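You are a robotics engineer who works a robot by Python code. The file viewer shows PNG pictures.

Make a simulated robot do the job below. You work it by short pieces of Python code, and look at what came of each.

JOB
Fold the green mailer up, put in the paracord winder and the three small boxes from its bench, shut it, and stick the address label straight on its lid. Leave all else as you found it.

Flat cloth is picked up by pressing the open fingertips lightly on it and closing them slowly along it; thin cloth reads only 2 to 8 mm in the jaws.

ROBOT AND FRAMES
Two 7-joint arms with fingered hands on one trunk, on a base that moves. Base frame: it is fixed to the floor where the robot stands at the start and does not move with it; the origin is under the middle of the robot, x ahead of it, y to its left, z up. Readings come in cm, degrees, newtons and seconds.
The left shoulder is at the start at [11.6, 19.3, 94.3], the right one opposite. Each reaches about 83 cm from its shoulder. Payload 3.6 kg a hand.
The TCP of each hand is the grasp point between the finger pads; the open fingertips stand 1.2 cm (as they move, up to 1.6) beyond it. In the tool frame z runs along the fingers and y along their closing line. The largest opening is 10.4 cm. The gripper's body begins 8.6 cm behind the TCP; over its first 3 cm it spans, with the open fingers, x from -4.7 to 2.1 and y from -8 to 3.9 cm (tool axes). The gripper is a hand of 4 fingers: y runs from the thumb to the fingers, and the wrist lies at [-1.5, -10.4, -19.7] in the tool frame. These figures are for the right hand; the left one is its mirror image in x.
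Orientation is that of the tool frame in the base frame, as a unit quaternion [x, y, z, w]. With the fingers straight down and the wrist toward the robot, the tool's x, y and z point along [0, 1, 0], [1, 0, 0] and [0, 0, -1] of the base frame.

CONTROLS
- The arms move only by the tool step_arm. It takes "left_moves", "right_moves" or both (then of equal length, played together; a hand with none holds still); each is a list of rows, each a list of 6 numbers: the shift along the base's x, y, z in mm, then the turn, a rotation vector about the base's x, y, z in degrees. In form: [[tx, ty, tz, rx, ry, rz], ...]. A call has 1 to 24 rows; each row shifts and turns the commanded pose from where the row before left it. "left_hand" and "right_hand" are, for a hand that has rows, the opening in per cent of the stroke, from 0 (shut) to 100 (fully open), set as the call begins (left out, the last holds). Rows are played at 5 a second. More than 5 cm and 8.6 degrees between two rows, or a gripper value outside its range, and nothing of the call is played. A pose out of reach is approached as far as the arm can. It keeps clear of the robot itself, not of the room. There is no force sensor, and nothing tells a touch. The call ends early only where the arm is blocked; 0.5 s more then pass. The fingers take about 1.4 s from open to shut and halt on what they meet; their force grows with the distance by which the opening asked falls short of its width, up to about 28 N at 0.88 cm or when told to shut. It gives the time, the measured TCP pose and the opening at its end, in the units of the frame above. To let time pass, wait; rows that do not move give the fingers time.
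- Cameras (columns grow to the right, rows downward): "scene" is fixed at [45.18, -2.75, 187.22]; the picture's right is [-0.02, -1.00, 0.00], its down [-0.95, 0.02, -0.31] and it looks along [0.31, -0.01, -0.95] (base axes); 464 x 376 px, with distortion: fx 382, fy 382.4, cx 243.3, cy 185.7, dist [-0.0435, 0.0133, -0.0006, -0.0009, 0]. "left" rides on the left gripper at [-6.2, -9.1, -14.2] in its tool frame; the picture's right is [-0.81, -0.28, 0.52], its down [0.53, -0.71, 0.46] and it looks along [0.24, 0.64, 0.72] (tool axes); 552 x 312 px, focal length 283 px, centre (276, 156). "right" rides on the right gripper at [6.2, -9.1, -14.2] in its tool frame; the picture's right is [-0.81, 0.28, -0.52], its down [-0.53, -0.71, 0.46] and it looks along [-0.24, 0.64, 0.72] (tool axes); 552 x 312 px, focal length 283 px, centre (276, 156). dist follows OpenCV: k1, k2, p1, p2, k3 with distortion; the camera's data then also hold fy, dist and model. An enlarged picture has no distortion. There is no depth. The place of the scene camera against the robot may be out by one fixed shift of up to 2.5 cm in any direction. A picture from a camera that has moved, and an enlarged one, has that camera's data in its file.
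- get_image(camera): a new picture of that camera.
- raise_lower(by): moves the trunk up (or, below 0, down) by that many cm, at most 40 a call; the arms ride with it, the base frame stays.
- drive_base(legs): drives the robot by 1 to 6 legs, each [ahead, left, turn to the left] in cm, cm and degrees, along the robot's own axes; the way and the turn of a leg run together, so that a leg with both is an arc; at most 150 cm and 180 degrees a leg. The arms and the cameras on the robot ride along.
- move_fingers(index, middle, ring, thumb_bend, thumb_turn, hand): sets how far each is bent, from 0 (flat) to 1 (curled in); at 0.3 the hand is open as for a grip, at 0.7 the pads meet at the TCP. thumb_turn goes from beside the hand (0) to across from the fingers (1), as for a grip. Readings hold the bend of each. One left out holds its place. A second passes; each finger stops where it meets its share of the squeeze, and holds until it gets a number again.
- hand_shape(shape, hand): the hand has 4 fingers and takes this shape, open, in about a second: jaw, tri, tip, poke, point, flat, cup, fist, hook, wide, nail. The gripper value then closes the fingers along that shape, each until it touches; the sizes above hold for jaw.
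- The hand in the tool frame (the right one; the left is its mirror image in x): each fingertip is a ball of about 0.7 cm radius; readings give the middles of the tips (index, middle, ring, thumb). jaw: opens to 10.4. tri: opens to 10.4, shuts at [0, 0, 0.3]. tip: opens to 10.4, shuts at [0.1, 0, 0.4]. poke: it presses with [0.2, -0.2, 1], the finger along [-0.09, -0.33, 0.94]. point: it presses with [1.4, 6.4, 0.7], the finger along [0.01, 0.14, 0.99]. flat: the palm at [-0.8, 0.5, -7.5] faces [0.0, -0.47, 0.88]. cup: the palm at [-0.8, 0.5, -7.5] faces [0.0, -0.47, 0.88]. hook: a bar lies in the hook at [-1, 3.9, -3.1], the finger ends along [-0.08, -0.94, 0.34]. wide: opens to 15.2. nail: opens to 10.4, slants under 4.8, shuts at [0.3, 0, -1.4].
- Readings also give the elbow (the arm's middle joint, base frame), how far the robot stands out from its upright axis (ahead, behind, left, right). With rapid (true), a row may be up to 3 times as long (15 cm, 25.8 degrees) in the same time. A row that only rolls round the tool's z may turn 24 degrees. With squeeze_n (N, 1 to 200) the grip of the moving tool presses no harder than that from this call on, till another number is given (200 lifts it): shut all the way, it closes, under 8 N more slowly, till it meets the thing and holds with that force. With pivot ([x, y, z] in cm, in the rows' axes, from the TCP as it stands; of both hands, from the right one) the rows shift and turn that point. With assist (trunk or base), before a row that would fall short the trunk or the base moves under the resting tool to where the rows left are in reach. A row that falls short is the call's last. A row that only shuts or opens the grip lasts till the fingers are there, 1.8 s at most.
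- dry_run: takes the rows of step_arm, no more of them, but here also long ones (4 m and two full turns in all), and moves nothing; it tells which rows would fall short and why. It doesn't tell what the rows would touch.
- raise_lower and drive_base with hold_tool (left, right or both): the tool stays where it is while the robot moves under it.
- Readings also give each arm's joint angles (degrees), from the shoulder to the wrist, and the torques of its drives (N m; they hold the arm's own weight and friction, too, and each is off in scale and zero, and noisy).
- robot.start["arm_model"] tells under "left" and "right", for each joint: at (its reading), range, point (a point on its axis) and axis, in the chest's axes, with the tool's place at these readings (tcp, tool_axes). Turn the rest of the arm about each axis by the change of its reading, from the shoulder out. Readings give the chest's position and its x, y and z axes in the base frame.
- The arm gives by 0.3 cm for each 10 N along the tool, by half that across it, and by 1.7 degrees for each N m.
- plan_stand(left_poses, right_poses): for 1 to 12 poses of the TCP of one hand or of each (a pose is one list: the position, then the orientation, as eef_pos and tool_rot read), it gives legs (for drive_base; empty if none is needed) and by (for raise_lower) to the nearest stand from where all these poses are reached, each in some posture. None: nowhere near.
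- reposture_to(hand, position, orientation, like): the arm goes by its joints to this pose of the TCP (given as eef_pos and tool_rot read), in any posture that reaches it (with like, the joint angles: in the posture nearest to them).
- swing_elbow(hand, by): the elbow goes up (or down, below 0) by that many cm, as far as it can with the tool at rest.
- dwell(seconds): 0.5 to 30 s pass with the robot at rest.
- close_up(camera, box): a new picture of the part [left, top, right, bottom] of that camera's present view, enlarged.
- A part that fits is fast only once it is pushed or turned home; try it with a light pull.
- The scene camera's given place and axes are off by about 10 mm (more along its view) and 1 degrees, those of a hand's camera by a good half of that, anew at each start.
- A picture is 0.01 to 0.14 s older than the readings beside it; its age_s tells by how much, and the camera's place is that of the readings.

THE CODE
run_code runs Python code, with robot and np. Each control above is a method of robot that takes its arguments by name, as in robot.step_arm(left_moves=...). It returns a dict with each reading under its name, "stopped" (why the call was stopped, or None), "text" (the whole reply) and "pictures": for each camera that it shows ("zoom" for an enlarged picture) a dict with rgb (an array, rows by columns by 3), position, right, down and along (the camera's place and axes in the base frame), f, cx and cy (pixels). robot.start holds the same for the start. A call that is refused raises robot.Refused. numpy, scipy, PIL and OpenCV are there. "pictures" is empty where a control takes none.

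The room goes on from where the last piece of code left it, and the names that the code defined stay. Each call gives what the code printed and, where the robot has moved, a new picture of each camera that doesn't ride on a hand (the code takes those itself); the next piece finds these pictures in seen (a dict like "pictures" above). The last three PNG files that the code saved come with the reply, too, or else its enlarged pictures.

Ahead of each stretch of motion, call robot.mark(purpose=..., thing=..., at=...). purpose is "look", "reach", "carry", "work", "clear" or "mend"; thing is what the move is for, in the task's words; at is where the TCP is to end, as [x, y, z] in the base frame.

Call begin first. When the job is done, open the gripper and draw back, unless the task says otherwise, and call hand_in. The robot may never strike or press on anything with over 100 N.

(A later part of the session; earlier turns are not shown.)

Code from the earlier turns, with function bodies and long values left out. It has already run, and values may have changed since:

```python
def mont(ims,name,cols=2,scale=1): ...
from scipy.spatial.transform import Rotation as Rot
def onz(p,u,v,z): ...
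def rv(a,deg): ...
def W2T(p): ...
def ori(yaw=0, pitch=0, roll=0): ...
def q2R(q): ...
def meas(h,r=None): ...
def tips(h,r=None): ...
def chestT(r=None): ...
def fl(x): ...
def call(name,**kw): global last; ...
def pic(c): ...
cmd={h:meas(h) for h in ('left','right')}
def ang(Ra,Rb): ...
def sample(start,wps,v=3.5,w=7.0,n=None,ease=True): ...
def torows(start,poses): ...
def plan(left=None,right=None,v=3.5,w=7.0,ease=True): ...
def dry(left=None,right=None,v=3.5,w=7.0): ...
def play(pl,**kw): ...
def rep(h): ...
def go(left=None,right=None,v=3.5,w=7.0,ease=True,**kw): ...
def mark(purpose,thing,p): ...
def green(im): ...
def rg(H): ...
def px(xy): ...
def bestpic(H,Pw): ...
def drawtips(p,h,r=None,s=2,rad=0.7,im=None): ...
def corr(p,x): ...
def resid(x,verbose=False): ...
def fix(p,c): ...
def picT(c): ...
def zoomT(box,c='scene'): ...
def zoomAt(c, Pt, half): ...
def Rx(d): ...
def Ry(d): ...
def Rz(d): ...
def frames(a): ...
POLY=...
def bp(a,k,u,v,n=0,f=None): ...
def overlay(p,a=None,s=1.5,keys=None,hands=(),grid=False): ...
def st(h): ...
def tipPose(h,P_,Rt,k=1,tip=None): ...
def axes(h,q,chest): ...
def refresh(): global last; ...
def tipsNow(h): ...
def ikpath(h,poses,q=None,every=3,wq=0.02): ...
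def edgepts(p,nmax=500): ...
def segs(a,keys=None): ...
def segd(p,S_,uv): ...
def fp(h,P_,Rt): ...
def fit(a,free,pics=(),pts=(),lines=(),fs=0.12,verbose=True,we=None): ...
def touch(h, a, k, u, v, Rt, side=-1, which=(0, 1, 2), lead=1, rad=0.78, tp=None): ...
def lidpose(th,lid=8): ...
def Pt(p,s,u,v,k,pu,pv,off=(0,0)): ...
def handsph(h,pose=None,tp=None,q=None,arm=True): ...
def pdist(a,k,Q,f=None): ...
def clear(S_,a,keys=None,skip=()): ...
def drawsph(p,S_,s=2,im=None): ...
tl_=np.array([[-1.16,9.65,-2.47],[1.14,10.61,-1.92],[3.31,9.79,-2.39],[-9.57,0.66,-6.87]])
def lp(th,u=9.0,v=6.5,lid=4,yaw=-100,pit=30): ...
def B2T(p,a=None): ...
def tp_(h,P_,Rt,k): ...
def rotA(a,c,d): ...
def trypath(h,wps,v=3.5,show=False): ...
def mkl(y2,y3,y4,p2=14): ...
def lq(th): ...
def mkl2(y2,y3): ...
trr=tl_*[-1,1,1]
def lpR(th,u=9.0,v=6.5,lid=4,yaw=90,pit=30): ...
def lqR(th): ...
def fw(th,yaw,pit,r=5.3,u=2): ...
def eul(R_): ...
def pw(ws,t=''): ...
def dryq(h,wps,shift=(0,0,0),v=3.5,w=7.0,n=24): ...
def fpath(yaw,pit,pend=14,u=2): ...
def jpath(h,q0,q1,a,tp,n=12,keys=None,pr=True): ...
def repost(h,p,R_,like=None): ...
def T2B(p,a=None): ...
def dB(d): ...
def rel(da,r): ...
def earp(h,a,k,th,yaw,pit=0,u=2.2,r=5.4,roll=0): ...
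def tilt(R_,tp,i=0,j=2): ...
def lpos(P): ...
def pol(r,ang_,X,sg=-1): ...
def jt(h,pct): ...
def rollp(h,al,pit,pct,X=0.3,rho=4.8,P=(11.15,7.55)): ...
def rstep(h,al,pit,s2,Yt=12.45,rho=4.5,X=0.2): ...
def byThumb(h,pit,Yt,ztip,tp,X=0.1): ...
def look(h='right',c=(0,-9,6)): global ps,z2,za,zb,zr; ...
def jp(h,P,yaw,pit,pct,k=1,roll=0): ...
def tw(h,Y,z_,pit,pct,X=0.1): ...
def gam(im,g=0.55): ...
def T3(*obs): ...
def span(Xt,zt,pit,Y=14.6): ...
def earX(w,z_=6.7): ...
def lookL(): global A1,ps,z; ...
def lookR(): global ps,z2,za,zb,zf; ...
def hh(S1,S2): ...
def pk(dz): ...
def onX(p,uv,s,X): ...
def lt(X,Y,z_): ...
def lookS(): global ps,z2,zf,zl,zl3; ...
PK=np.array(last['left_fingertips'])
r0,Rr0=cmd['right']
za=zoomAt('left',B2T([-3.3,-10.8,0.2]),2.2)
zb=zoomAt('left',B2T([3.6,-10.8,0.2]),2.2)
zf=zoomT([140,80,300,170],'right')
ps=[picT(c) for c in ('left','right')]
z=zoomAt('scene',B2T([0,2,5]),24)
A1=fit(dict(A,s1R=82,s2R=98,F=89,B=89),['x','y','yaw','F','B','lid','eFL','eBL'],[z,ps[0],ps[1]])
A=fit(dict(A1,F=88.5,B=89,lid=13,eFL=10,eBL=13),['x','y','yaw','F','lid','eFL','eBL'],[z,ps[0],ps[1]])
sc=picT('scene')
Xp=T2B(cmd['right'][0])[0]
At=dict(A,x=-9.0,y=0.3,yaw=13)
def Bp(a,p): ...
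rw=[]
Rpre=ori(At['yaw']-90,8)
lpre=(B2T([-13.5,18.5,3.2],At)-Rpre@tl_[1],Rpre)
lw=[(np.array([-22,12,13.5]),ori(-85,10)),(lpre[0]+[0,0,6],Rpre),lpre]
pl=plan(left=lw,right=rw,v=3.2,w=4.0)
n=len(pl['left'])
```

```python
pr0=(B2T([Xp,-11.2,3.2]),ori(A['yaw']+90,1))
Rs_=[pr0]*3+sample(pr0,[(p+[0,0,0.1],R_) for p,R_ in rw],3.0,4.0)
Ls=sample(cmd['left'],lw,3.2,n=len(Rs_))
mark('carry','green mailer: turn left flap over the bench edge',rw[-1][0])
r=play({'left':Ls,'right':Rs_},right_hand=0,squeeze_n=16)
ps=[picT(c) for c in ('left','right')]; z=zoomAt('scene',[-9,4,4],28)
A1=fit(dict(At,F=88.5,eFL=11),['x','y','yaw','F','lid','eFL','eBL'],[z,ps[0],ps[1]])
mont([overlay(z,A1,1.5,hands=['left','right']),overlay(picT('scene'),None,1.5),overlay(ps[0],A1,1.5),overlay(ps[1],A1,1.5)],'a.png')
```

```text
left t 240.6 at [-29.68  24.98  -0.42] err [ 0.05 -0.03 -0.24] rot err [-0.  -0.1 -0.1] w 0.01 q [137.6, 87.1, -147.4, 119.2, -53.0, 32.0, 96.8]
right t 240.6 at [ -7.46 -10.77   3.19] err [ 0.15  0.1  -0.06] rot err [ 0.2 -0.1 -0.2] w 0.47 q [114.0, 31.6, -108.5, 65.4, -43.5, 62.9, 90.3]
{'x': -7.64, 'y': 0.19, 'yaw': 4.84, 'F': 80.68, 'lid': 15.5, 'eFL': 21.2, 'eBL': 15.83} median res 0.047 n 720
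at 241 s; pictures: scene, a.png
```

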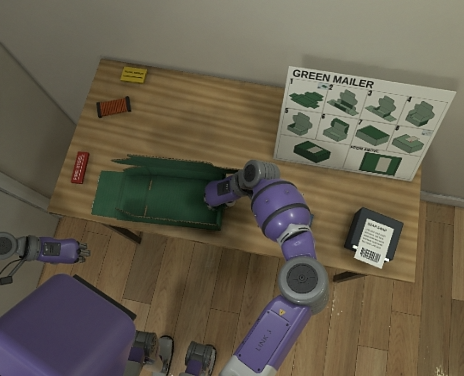

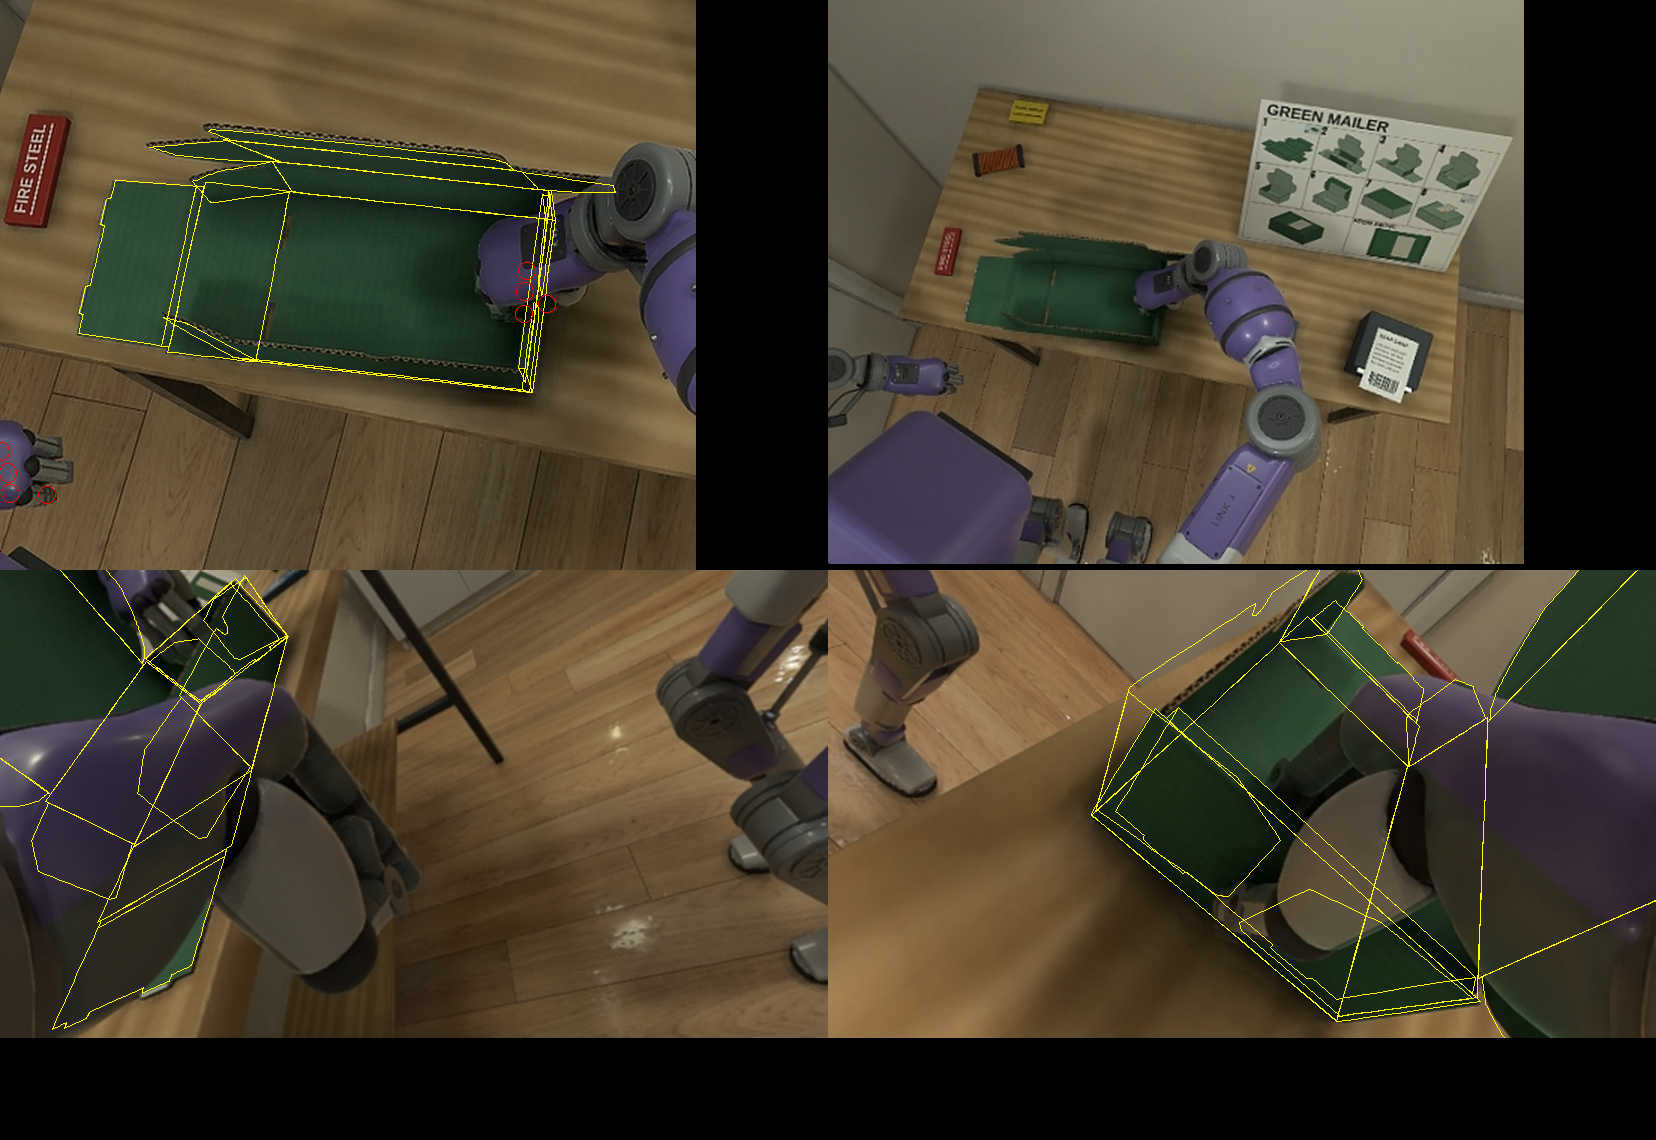

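```python
import inspect
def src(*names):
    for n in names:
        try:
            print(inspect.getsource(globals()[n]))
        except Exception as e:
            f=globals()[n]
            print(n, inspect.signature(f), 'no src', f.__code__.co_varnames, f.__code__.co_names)
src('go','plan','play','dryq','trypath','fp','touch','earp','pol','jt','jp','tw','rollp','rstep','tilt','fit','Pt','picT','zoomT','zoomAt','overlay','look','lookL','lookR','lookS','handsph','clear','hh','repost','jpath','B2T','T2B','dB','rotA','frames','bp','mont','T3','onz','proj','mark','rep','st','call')
print(A, A1)
```

```text
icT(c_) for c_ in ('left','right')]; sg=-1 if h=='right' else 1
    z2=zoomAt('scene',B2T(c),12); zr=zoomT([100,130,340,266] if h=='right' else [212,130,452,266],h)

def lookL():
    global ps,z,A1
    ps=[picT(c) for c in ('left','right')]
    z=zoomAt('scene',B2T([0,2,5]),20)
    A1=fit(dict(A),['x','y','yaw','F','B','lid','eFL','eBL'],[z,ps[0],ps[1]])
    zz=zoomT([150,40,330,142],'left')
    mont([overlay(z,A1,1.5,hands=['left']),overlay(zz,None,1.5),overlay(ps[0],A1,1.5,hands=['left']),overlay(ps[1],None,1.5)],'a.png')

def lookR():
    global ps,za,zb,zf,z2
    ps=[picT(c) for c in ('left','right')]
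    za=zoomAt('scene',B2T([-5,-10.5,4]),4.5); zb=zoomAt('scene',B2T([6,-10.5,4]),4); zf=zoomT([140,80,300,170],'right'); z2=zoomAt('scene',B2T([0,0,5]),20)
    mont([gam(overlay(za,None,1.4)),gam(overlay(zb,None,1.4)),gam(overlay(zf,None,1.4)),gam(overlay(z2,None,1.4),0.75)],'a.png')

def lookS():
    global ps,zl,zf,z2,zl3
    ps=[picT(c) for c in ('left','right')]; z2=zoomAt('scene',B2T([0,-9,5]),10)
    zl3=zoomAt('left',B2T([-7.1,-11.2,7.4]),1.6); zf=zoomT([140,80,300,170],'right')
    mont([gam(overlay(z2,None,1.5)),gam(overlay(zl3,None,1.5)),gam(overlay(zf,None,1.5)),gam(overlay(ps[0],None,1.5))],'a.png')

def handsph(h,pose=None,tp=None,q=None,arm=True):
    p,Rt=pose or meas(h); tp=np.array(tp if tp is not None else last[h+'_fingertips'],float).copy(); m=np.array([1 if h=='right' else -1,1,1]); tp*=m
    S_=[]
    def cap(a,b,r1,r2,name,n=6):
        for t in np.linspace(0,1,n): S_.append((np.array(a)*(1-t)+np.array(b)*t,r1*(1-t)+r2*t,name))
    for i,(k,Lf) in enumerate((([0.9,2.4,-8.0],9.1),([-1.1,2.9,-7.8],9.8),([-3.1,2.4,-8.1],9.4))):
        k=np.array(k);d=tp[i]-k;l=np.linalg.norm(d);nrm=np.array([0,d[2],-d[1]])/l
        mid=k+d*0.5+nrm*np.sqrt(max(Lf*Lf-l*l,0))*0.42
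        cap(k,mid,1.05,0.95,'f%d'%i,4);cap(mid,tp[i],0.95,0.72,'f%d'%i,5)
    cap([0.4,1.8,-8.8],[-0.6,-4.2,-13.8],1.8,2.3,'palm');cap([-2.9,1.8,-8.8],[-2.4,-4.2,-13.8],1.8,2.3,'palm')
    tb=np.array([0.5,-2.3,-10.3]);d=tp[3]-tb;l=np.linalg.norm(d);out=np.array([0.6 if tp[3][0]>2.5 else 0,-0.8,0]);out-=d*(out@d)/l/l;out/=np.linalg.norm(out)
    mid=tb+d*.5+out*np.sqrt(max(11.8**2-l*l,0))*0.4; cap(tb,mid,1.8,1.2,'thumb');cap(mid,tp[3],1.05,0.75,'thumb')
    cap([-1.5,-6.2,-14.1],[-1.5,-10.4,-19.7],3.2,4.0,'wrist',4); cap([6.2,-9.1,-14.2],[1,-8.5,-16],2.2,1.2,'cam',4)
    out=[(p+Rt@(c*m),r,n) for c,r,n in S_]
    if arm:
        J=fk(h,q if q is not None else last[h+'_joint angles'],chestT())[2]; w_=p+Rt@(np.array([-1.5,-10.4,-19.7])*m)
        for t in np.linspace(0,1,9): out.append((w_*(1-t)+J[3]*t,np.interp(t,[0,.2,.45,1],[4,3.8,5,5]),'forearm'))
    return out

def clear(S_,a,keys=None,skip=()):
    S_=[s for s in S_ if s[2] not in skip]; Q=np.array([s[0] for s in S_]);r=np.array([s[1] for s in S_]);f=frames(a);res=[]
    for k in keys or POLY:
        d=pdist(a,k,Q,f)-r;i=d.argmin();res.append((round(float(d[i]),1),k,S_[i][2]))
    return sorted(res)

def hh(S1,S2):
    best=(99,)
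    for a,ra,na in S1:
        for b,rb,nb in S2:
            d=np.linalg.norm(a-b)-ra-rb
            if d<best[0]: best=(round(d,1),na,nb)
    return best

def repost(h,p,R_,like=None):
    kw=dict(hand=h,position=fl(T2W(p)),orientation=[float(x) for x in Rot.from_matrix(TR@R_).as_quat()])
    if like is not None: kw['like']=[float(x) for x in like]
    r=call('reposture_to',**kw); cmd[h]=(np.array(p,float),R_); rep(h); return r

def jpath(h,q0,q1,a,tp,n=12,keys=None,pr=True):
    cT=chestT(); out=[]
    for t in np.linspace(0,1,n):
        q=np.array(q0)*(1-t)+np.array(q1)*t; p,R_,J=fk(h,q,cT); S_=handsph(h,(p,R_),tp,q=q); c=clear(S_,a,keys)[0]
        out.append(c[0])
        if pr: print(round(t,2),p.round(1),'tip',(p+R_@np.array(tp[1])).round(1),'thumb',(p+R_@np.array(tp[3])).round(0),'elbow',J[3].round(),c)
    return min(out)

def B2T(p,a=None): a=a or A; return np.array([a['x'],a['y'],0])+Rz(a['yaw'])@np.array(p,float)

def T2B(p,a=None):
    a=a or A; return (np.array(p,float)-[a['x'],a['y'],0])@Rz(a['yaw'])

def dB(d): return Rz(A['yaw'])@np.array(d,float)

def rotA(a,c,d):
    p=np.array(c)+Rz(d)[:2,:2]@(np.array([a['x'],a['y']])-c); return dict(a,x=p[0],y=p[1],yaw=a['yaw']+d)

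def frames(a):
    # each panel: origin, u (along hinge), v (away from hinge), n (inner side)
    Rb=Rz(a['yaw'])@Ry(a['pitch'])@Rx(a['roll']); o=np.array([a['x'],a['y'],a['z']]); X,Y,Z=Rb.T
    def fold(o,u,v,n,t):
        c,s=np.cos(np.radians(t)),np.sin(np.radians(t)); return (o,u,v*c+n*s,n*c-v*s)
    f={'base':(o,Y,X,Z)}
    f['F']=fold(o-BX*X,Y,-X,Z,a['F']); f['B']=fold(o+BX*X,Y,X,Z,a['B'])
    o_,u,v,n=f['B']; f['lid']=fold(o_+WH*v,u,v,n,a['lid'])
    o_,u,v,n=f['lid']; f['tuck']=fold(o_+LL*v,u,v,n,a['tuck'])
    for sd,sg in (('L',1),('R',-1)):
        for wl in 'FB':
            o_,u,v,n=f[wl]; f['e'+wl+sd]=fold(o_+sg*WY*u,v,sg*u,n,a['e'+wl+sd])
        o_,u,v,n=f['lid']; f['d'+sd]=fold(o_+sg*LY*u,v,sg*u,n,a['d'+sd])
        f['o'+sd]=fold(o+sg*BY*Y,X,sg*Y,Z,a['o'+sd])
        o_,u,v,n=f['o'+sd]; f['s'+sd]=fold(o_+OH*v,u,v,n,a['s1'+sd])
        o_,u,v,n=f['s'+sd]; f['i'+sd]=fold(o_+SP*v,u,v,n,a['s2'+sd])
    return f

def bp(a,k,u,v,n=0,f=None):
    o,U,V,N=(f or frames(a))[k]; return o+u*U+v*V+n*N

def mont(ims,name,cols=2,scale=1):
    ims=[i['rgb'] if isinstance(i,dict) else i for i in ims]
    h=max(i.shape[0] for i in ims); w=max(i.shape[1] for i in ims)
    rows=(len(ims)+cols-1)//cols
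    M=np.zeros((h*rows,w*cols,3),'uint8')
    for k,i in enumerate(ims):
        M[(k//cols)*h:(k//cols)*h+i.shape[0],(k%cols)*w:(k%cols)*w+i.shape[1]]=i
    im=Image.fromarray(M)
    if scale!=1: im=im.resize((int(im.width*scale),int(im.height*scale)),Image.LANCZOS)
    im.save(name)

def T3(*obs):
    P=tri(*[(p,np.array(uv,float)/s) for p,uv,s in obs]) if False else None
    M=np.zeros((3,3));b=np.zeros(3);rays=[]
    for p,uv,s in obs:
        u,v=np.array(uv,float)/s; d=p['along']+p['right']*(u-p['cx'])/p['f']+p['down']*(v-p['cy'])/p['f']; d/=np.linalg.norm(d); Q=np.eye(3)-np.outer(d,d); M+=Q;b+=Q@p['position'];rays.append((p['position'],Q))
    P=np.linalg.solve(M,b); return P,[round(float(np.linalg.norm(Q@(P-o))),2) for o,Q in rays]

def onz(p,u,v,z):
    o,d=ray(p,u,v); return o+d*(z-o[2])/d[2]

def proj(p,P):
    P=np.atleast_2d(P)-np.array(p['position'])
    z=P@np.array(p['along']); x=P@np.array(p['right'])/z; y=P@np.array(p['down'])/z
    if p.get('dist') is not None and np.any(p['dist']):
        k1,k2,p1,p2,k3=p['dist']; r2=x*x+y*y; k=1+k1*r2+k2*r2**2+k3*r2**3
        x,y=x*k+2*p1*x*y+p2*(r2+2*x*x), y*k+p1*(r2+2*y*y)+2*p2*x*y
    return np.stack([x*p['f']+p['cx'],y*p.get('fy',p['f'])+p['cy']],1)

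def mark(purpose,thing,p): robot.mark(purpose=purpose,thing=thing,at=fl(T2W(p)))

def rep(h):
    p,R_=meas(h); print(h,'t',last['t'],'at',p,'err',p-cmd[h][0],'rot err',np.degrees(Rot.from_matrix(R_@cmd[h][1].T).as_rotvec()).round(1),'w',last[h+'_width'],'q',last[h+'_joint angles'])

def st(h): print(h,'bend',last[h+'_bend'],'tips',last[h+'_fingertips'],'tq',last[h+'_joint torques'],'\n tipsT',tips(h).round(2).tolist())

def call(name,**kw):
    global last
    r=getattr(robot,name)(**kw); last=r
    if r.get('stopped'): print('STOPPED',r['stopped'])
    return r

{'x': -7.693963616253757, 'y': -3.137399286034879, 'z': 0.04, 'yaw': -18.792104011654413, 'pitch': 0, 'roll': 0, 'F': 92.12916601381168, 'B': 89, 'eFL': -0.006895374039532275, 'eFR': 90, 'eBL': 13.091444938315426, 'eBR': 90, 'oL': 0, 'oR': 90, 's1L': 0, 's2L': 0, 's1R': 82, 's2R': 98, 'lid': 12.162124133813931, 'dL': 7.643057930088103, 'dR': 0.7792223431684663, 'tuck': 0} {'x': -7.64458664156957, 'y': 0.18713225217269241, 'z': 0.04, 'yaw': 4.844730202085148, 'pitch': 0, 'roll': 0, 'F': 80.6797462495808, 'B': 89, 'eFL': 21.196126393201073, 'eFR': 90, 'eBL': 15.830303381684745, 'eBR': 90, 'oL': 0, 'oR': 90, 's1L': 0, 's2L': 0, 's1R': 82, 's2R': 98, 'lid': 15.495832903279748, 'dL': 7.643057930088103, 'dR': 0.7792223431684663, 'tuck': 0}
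at 241 s; pictures: none, as the robot has not moved
```

```python
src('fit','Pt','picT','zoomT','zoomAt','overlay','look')
A=dict(A1,F=91,lid=12,eFL=12,eBL=14)
ps=[picT(c) for c in ('left','right')]
z=zoomAt('scene',B2T([0,4,3]),26)
mont([overlay(z,A,1.5,hands=['left','right']),overlay(picT('scene'),None,1.5),overlay(ps[0],A,1.5),overlay(ps[1],A,1.5)],'a.png')
```

```text
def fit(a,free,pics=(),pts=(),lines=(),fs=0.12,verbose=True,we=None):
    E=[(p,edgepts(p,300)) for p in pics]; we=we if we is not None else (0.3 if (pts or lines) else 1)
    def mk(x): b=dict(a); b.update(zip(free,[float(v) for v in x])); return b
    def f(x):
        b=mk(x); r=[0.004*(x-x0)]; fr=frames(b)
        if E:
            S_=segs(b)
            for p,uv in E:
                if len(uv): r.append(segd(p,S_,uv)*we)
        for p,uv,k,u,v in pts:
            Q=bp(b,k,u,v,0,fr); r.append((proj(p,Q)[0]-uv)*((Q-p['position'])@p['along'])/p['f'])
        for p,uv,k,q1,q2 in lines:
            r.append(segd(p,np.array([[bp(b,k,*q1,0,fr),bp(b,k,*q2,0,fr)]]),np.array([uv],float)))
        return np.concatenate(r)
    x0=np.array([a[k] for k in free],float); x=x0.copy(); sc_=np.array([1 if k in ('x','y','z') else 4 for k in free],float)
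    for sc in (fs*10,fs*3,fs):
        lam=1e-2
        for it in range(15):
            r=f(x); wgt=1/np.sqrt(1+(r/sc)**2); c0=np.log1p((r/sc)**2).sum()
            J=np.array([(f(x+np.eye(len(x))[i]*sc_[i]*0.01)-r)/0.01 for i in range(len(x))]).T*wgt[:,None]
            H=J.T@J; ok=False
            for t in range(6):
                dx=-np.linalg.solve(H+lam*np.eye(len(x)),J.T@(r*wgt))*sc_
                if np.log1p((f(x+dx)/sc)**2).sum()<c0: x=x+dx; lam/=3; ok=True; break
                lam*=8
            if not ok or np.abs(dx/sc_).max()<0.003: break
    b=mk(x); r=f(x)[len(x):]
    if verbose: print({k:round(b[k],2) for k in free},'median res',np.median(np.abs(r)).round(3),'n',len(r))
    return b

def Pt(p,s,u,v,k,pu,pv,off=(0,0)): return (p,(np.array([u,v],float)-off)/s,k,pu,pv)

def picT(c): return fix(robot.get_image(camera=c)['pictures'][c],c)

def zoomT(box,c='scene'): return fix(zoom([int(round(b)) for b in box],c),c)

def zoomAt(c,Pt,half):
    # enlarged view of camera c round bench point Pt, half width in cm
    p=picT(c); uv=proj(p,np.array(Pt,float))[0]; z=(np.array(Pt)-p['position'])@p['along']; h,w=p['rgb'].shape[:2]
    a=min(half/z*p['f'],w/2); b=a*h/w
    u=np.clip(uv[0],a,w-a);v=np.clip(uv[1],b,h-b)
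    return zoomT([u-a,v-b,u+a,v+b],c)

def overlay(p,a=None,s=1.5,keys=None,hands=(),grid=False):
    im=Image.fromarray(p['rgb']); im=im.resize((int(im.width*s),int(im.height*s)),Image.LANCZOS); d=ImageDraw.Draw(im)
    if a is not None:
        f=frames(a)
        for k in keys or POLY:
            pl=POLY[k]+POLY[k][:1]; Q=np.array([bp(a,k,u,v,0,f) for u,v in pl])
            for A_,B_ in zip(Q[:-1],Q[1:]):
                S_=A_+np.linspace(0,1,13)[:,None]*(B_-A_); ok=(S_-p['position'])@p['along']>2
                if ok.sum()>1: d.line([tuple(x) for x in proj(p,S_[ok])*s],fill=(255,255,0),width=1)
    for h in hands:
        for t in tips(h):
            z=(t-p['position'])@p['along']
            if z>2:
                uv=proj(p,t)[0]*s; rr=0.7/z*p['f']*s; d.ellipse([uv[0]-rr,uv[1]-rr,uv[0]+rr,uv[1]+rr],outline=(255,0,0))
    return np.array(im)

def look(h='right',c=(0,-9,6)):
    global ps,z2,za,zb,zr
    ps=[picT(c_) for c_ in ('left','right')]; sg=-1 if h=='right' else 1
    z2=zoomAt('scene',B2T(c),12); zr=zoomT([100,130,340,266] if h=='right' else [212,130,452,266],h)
at 241 s; pictures: a.png
```

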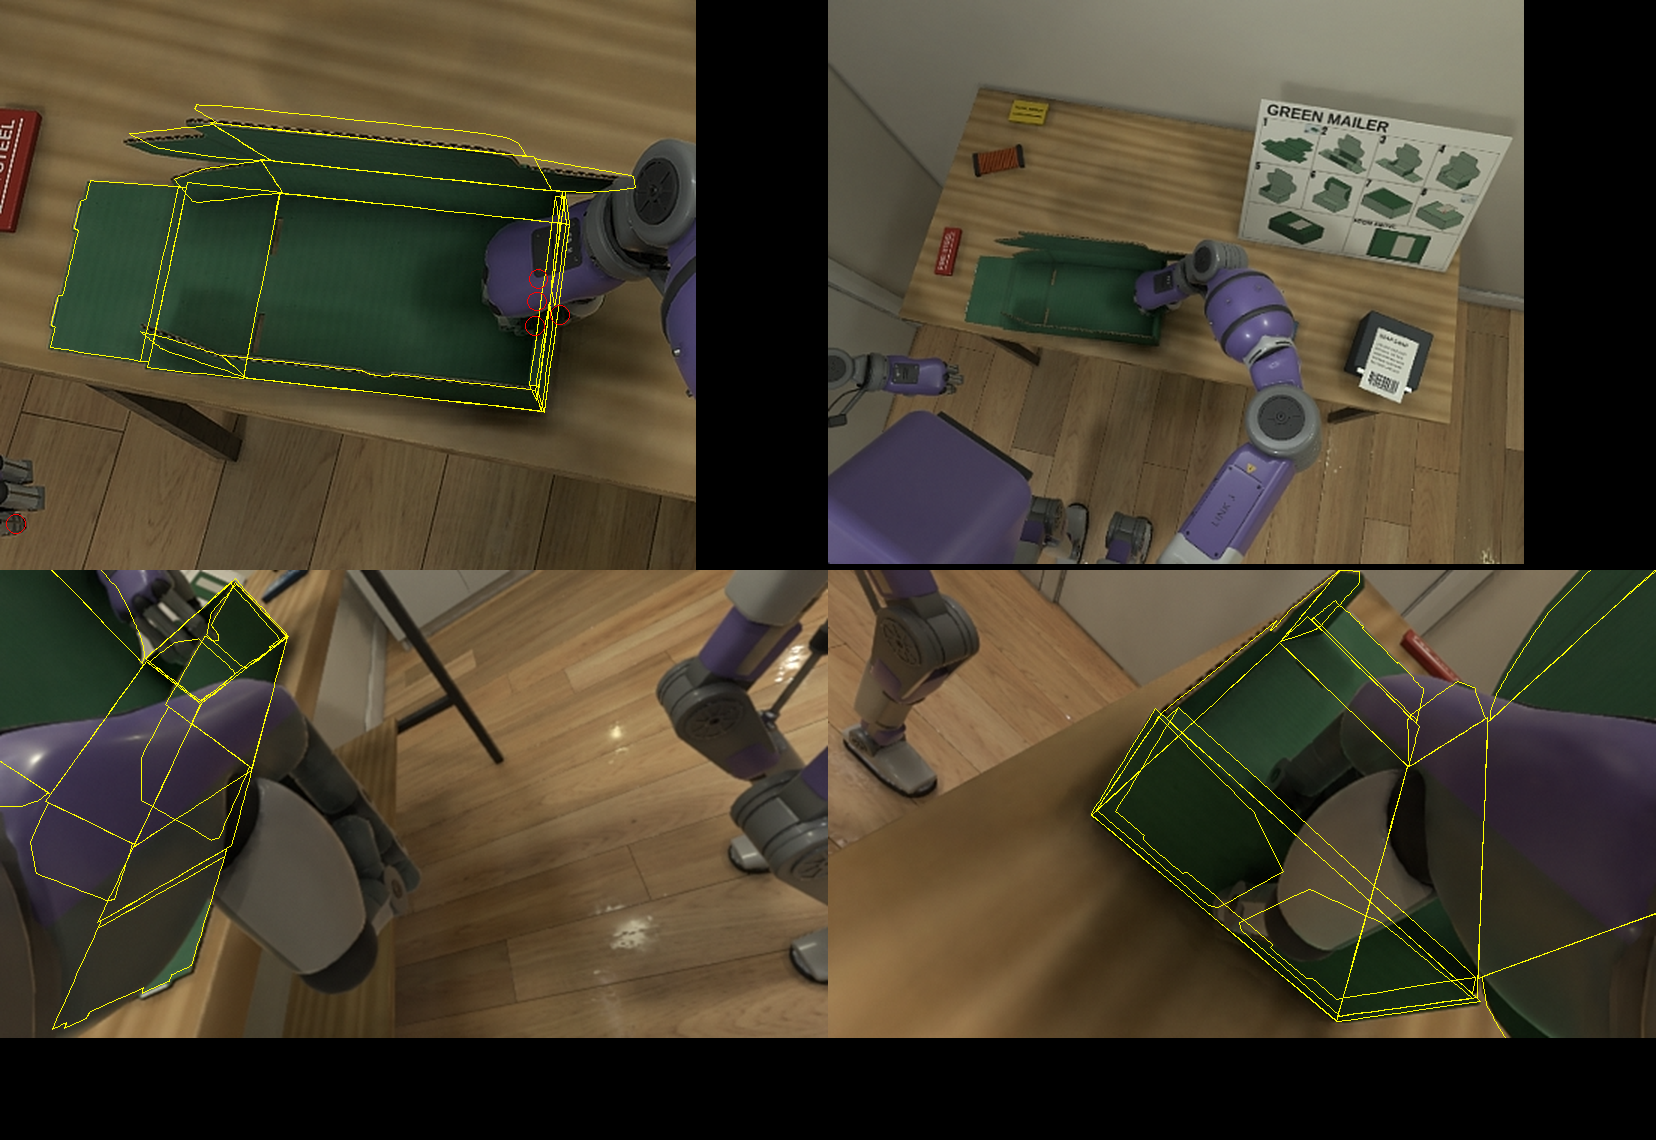

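```python
for h in ('left','right'):
    rep(h); st(h)
print([j['range'] for j in robot.start['arm_model']['right']['joints']] if 'joints' in robot.start['arm_model']['right'] else robot.start['arm_model']['right'].keys())
print(cmd['right'][0], cmd['left'][0], tl_, trr)
p0,R0=cmd['right']
print(np.degrees(Rot.from_matrix(R0@ori(106,0).T).as_rotvec()))
print(dryq('right',[(p0,Rz(9)@R0)]))
trypath('right',[(p0,Rz(9)@R0)])
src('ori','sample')
print(POLY)
```

```text
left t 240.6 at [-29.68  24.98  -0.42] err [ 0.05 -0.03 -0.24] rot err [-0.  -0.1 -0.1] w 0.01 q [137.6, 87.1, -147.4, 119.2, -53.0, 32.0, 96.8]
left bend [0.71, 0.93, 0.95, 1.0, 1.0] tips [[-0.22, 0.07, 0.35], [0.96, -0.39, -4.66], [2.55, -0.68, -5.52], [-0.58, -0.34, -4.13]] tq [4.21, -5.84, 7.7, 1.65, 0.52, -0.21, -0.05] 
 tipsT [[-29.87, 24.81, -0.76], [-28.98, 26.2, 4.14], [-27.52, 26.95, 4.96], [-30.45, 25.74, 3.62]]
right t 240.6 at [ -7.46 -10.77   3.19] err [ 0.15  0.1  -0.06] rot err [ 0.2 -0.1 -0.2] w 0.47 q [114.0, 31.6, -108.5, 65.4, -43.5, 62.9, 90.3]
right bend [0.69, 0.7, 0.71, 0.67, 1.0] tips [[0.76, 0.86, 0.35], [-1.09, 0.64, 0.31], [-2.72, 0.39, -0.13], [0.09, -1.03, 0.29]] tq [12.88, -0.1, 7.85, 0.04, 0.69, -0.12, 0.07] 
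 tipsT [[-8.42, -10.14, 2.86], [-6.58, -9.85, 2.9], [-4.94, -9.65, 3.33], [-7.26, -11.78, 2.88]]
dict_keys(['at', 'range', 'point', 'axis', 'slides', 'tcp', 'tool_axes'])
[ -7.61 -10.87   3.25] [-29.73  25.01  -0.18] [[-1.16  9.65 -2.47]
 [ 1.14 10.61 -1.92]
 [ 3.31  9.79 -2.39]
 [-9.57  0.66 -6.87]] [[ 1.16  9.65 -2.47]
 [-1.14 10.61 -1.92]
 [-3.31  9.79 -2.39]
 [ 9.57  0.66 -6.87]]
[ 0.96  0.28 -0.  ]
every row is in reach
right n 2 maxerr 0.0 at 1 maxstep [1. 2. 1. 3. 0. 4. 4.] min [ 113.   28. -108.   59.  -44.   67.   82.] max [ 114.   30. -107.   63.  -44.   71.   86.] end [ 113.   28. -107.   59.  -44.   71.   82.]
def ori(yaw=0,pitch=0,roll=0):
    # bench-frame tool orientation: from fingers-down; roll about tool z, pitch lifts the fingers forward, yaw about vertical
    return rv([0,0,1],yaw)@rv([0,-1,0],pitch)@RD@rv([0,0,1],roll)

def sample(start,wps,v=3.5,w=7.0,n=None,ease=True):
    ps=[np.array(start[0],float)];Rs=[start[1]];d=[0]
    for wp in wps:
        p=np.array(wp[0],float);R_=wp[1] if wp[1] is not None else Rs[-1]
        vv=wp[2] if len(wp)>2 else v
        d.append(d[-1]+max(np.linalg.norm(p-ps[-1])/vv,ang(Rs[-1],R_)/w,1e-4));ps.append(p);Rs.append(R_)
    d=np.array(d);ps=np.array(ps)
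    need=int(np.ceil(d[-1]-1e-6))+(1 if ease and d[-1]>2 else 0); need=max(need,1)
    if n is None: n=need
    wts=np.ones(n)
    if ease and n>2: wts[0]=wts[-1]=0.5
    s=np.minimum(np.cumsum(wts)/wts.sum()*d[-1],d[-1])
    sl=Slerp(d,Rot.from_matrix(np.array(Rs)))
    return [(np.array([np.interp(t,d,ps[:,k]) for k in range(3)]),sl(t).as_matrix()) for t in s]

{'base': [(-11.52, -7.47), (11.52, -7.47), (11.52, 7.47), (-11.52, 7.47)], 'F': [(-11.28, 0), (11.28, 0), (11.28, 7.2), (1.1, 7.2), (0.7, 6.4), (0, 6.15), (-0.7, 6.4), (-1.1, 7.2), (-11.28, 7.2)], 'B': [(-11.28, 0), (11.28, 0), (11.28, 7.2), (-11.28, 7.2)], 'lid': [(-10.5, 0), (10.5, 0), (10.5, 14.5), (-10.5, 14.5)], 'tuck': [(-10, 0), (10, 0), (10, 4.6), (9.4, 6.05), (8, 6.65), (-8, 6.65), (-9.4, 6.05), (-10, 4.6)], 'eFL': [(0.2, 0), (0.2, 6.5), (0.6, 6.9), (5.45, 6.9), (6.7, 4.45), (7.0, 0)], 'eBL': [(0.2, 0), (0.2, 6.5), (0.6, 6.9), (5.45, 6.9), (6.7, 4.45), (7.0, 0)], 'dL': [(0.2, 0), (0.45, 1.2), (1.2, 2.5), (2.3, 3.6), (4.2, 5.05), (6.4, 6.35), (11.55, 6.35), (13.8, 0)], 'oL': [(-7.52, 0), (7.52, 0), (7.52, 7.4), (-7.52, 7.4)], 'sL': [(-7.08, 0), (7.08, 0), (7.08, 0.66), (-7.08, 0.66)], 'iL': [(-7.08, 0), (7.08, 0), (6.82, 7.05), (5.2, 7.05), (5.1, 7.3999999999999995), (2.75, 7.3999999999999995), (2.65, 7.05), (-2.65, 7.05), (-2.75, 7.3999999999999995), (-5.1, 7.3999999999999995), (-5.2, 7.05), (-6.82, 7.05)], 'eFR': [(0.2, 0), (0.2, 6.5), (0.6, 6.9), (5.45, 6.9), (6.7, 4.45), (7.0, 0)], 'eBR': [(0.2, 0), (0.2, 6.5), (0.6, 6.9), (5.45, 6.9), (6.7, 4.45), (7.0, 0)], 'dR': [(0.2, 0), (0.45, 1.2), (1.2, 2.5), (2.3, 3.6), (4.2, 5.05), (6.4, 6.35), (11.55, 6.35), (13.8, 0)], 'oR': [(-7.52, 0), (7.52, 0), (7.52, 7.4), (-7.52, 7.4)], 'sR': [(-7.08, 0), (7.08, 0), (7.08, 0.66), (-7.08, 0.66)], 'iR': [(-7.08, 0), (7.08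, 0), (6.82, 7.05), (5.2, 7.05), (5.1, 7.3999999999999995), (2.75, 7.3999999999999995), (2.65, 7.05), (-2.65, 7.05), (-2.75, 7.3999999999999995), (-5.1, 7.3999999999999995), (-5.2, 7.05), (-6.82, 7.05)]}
at 241 s; pictures: scene
```

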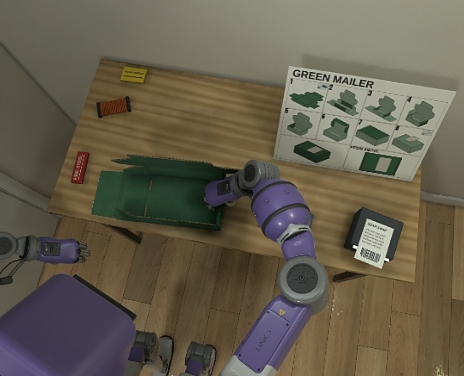

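```python
p0,R0=cmd['right']
p1=p0+np.array([-0.3,0,0])
mark('carry','green mailer',p1)
r=go(right=[(p1,Rz(9)@R0)],w=3.0,ease=False)
st('right')
A=rotA(A,np.array([-7.4,-10.8]),8)
ps=[picT(c) for c in ('left','right')]
z=zoomAt('scene',B2T([0,4,3]),24)
A1=fit(dict(A),['x','y','yaw','lid'],[z,ps[0],ps[1]])
mont([overlay(z,A1,1.5,hands=['right']),overlay(z,None,1.5),overlay(ps[0],A1,1.5),overlay(ps[1],A1,1.5)],'a.png')
print(B2T([-6.82,26.6,0],A1),B2T([-7.47,11.52,0],A1))
```

```text
right t 241.7 at [ -7.81 -10.66   3.17] err [ 0.1   0.21 -0.08] rot err [ 0.3 -0.1 -0.2] w 0.46 q [113.2, 28.7, -107.5, 60.6, -43.4, 70.2, 82.4]
right bend [0.69, 0.7, 0.71, 0.67, 1.0] tips [[0.76, 0.86, 0.35], [-1.09, 0.64, 0.31], [-2.72, 0.39, -0.13], [0.09, -1.03, 0.29]] tq [13.9, 0.92, 7.83, 0.32, 0.68, 0.21, 0.02] 
 tipsT [[-8.86, -10.19, 2.84], [-7.09, -9.62, 2.88], [-5.5, -9.17, 3.32], [-7.46, -11.63, 2.86]]
{'x': -9.55, 'y': 0.19, 'yaw': 13.92, 'lid': 12.7} median res 0.051 n 715
[-22.57  24.37   0.  ] [-19.58   9.58   0.  ]
at 242 s; pictures: scene, a.png
```

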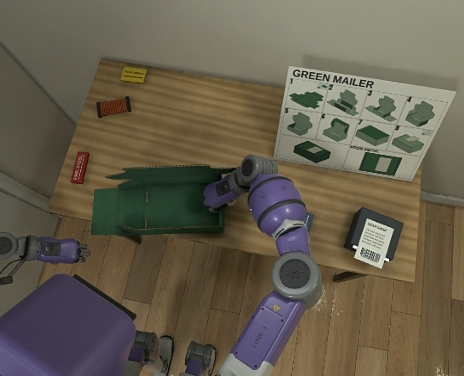

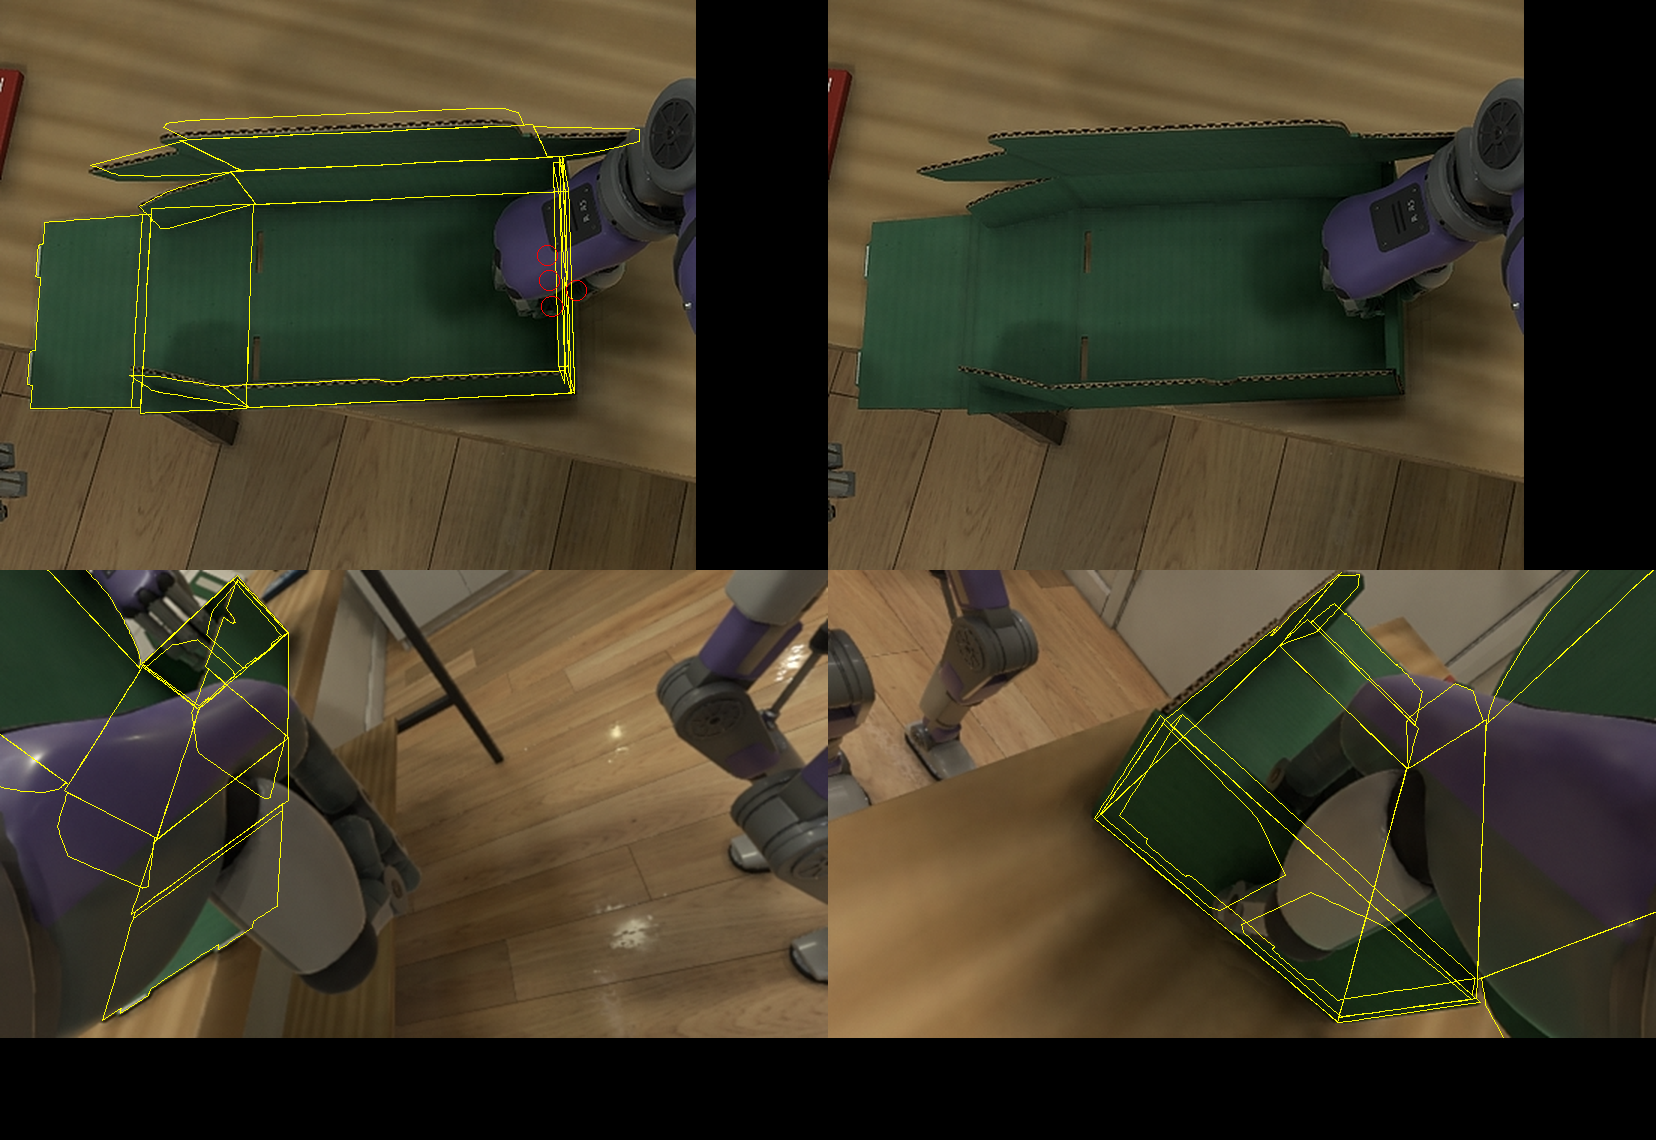

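```python
A=dict(A1)
import linecache
print(T2B(cmd['right'][0]).round(2), T2B(tips('right')).round(2))
yb=A['yaw']
rw1=[(B2T([-0.9,-10.95,5.0]),ori(yb+97,0),1.2),(B2T([-1.2,-10.9,9.8]),ori(yb+85,0),2.6),(B2T([-1.4,-6.5,9.8]),ori(yb+80,0))]
rw2=[(B2T([-1.4,-3.5,5]),ori(yb+80,0)),(B2T([-0.8,-3,2.6]),ori(yb+80,0),2.5),(B2T([2,-3,2.0]),ori(yb+80,0),1.2),(B2T([2,-3,0.6]),ori(yb+80,0),0.6)]
print(dryq('right',rw1+rw2)); Q=trypath('right',rw1+rw2)
for p,R_ in sample(cmd['right'],rw1+rw2): print(T2B(p).round(1),clear(handsph('right',(p,R_),jt('right',25),arm=False),A)[:3])
# left ears
A.update(F=90,B=89,eFL=12,eBL=15)
ths=(2,20,40,60,85,105,122,135,143)
eF=[earp('left',A,'eFL',th,-np.interp(th,[0,90,143],[92,98,104]),pit=np.interp(th,[0,60],[6,0]))+(1.6 if th<130 else 0.9,) for th in ths]
for th,w in zip(ths,eF):
    S_=handsph('left',w[:2],tl_,arm=False)
    print(th,w[0].round(1),T2B(w[0]+w[1]@tl_[1]).round(1),clear(S_,dict(A,eFL=max(th,12)))[:4],hh(S_,handsph('right',rw2[-1][:2],jt('right',0),arm=False)))
print(dryq('left',eF)); Q=trypath('left',eF)
print(T2B(cmd['left'][0]+cmd['left'][1]@tl_[1]))
```

```text
[ -1.07 -11.14   3.25] [[ -1.82 -10.25   2.84]
 [  0.03 -10.12   2.88]
 [  1.68 -10.06   3.32]
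 [ -0.81 -11.98   2.86]]
every row is in reach
right n 13 maxerr 0.0 at 4 maxstep [4. 4. 2. 7. 2. 7. 9.] min [ 111.   23. -112.   62.  -52.   45.   85.] max [ 124.   37. -108.   84.  -44.   69.  117.] end [ 111.   23. -108.   67.  -51.   49.  110.]
[ -1.  -11.1   3.8] [(0.5, 'dR', 'wrist'), (0.8, 'oR', 'thumb'), (1.0, 'iR', 'f0')]
[ -0.9 -10.9   5. ] [(0.7, 'dR', 'wrist'), (0.7, 'oR', 'thumb'), (1.0, 'eFR', 'thumb')]
[ -1.1 -10.9   7.6] [(0.7, 'oR', 'thumb'), (0.7, 'sR', 'thumb'), (1.3, 'dR', 'palm')]
[ -1.2 -10.4   9.8] [(1.4, 'dR', 'palm'), (1.4, 'lid', 'palm'), (1.5, 'oR', 'thumb')]
[-1.4 -6.9  9.8] [(1.6, 'lid', 'palm'), (1.6, 'tuck', 'palm'), (2.1, 'dR', 'palm')]
[-1.4 -4.9  7.2] [(2.1, 'lid', 'palm'), (2.1, 'tuck', 'palm'), (2.4, 'dR', 'palm')]
[-1.2 -3.4  4.4] [(2.4, 'lid', 'wrist'), (2.5, 'dR', 'wrist'), (2.5, 'tuck', 'wrist')]
[-0.5 -3.   2.5] [(1.4, 'base', 'f1'), (1.7, 'dR', 'wrist'), (1.9, 'lid', 'wrist')]
[ 0.7 -3.   2.3] [(0.6, 'dR', 'wrist'), (0.8, 'lid', 'wrist'), (1.1, 'base', 'f1')]
[ 1.8 -3.   2. ] [(-0.6, 'dR', 'wrist'), (-0.2, 'lid', 'wrist'), (0.2, 'tuck', 'wrist')]
[ 2.  -3.   1.5] [(-0.6, 'dR', 'wrist'), (-0.2, 'lid', 'wrist'), (0.3, 'base', 'f1')]
[ 2.  -3.   0.9] [(-0.6, 'dR', 'wrist'), (-0.3, 'base', 'f1'), (-0.1, 'lid', 'wrist')]
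[ 2.  -3.   0.6] [(-0.7, 'dR', 'wrist'), (-0.6, 'base', 'f1'), (-0.1, 'lid', 'wrist')]
2 [-26.6  23.1  -1.1] [-10.3  15.9   1.9] [(1.0, 'eFL', 'f2'), (1.6, 'oL', 'f2'), (2.6, 'sL', 'f2'), (2.9, 'iL', 'f2')] (np.float64(17.9), 'f2', 'f0')
20 [-24.8  23.6  -0.8] [-8.6 15.9  1.8] [(0.1, 'eFL', 'f2'), (1.4, 'oL', 'f1'), (2.5, 'sL', 'f2'), (2.8, 'iL', 'f2')] (np.float64(17.0), 'f2', 'f0')
40 [-22.7  23.6  -0.5] [-6.8 15.3  1.8] [(0.1, 'eFL', 'f2'), (1.0, 'oL', 'f1'), (2.9, 'sL', 'f2'), (3.3, 'iL', 'f2')] (np.float64(15.7), 'f2', 'f0')
60 [-20.6  23.1  -0.1] [-5.1 14.3  1.8] [(0.1, 'eFL', 'f2'), (1.1, 'oL', 'f1'), (2.6, 'base', 'f1'), (3.0, 'F', 'f1')] (np.float64(14.1), 'f2', 'f0')
85 [-17.5  22.1   0.2] [-2.8 12.5  2.1] [(0.1, 'eFL', 'f1'), (1.3, 'oL', 'f1'), (1.6, 'base', 'f1'), (2.8, 'F', 'f0')] (np.float64(11.6), 'f2', 'f1')
105 [-15.9  20.5   0.2] [-1.9 10.6  2.2] [(0.1, 'eFL', 'f1'), (1.4, 'base', 'f1'), (1.6, 'oL', 'f1'), (2.8, 'F', 'f0')] (np.float64(9.4), 'f2', 'f1')
122 [-14.7  18.7   0.1] [-1.6  8.5  2. ] [(0.1, 'eFL', 'f1'), (1.2, 'base', 'f1'), (2.2, 'oL', 'f0'), (2.7, 'dL', 'palm')] (np.float64(7.3), 'f2', 'f1')
135 [-14.   17.2  -0.1] [-1.5  7.   1.8] [(0.1, 'eFL', 'f0'), (1.1, 'base', 'f1'), (1.6, 'dL', 'palm'), (2.9, 'eBL', 'palm')] (np.float64(5.8), 'f2', 'f1')
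143 [-13.9  16.4  -0.2] [-1.8  6.2  1.8] [(0.1, 'eFL', 'f0'), (1.0, 'base', 'f1'), (1.3, 'dL', 'palm'), (3.0, 'F', 'f0')] (np.float64(5.2), 'f2', 'f0')
every row is in reach
left n 15 maxerr 0.0 at 1 maxstep [4. 4. 3. 3. 1. 2. 2.] min [ 117.   50. -144.   90.  -53.   28.   98.] max [ 134.   85. -118.  118.  -49.   42.  106.] end [ 117.   50. -118.   90.  -50.   42.  104.]
[-12.64  18.69   3.2 ]
at 242 s; pictures: scene
```

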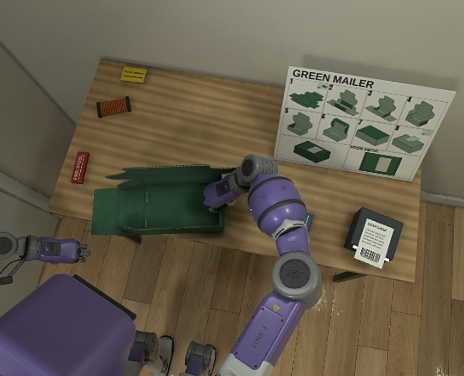

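```python
Yb=dB([0,1,0])
Rh=ori(yb+80,0); Rt9=rv(Yb,-9)@Rh; Rh1=rv(Yb,1)@Rh
rw1=[(B2T([-0.9,-10.95,5.0]),ori(yb+97,0),1.2),(B2T([-1.2,-10.9,9.8]),ori(yb+85,0),2.6),(B2T([-0.8,-6.5,9.8]),rv(Yb,-4)@Rh)]
rw2=[(B2T([1.3,-3.5,5]),Rt9),(B2T([2,-3,2.2]),Rt9,2.2),(B2T([2,-3,0.85]),Rt9,0.7),(B2T([2.1,-3,0.62]),Rh1,0.07)]
t=dryq('right',rw1+rw2); print(t)
for p,R_ in sample(cmd['right'],rw1+rw2): print(T2B(p).round(1),clear(handsph('right',(p,R_),jt('right',25),arm=False),A,keys=['lid','dR','tuck','F','sR'])[:2])
if t.startswith('every'):
    mark('reach','green mailer: left front ear',eF[0][0])
    r=call('move_fingers',hand='left',index=0,middle=0,ring=0,thumb_bend=0.39,thumb_turn=0.1)
    mark('reach','green mailer: hold base',rw2[-1][0])
    r=play({'right':[cmd['right']]+sample(cmd['right'],rw1)},right_hand=25,squeeze_n=200)
    r=go(right=rw2,left=[eF[0]],right_hand=0); st('left'); st('right')
    ps=[picT(c) for c in ('left','right')]
    z=zoomAt('scene',B2T([0,4,3]),24)
    A1=fit(dict(A,lid=3),['x','y','yaw','lid','B','eFL','eBL','dL'],[z,ps[0],ps[1]])
    mont([overlay(z,A1,1.5,hands=['left','right']),overlay(z,None,1.5),overlay(ps[0],A1,1.5),overlay(ps[1],A1,1.5)],'a.png')
```

```text
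every row is in reach
[ -1.  -11.1   3.8] [(0.5, 'dR', 'wrist'), (2.1, 'sR', 'thumb')]
[ -0.9 -11.    4.9] [(0.6, 'dR', 'wrist'), (1.6, 'sR', 'thumb')]
[ -1.  -10.9   7.3] [(0.8, 'sR', 'thumb'), (1.3, 'dR', 'palm')]
[ -1.2 -10.9   9.7] [(1.4, 'dR', 'palm'), (1.4, 'lid', 'palm')]
[-0.9 -7.7  9.8] [(1.5, 'sR', 'thumb'), (1.6, 'lid', 'palm')]
[-0.1 -5.5  8.2] [(1.5, 'lid', 'palm'), (1.8, 'tuck', 'palm')]
[ 1.1 -3.9  5.6] [(1.3, 'lid', 'palm'), (2.2, 'tuck', 'palm')]
[ 1.7 -3.2  3.5] [(1.2, 'lid', 'palm'), (2.2, 'dR', 'wrist')]
[ 2. -3.  2.] [(1.2, 'lid', 'palm'), (2.1, 'dR', 'wrist')]
[ 2.  -3.   1.3] [(1.3, 'lid', 'palm'), (2.2, 'dR', 'wrist')]
[ 2.  -3.   0.8] [(1.3, 'lid', 'palm'), (2.0, 'dR', 'wrist')]
[ 2.  -3.   0.8] [(0.9, 'lid', 'palm'), (1.2, 'dR', 'wrist')]
[ 2.1 -3.   0.7] [(0.3, 'dR', 'wrist'), (0.5, 'lid', 'palm')]
[ 2.1 -3.   0.7] [(-0.6, 'dR', 'wrist'), (-0.1, 'lid', 'wrist')]
[ 2.1 -3.   0.6] [(-1.1, 'dR', 'wrist'), (-0.4, 'lid', 'wrist')]
right t 245.8 at [-8.64 -6.27  9.55] err [ 0.13  0.04 -0.25] rot err [ 0.   0.3 -0. ] w 2.5 q [124.7, 35.8, -111.4, 85.6, -50.1, 47.4, 115.3]
left t 248.3 at [-26.62  23.08  -1.05] err [-0.02 -0.01  0.08] rot err [-0.3 -0.2 -0.1] w 13.11 q [121.8, 78.6, -131.0, 115.7, -54.4, 29.7, 102.3]
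right t 248.3 at [-6.58 -1.9   1.26] err [0.22 0.32 0.64] rot err [ 0.6 -0.1 -0.4] w 0.0 q [112.6, 22.4, -109.3, 65.6, -47.7, 49.3, 109.3]
left bend [0.14, 0.11, 0.16, 0.39, 0.23] tips [[-0.99, 8.01, -0.78], [1.11, 9.07, -0.93], [3.11, 8.0, -1.22], [-9.51, -3.25, -4.71]] tq [6.02, -0.22, 8.1, 2.24, 0.45, -0.2, -0.03] 
 tipsT [[-25.99, 15.16, 0.59], [-23.72, 14.57, 0.86], [-21.99, 16.05, 1.03], [-36.7, 24.81, 3.26]]
right bend [0.71, 0.71, 0.71, 0.73, 1.0] tips [[0.62, 0.25, 0.33], [-0.95, 0.24, 0.28], [-2.79, 0.41, 0.0], [-0.09, -0.1, 0.14]] tq [8.78, 1.48, 1.92, 0.48, -0.69, 0.34, -0.05] 
 tipsT [[-7.21, -1.69, 0.94], [-5.65, -1.6, 0.97], [-3.82, -1.32, 1.22], [-6.48, -1.99, 1.12]]
{'x': -9.28, 'y': 0.13, 'yaw': 14.36, 'lid': 7.24, 'B': 86.46, 'eFL': 12.0, 'eBL': 12.36, 'dL': 13.98} median res 0.045 n 789
at 249 s; pictures: scene, a.png
```

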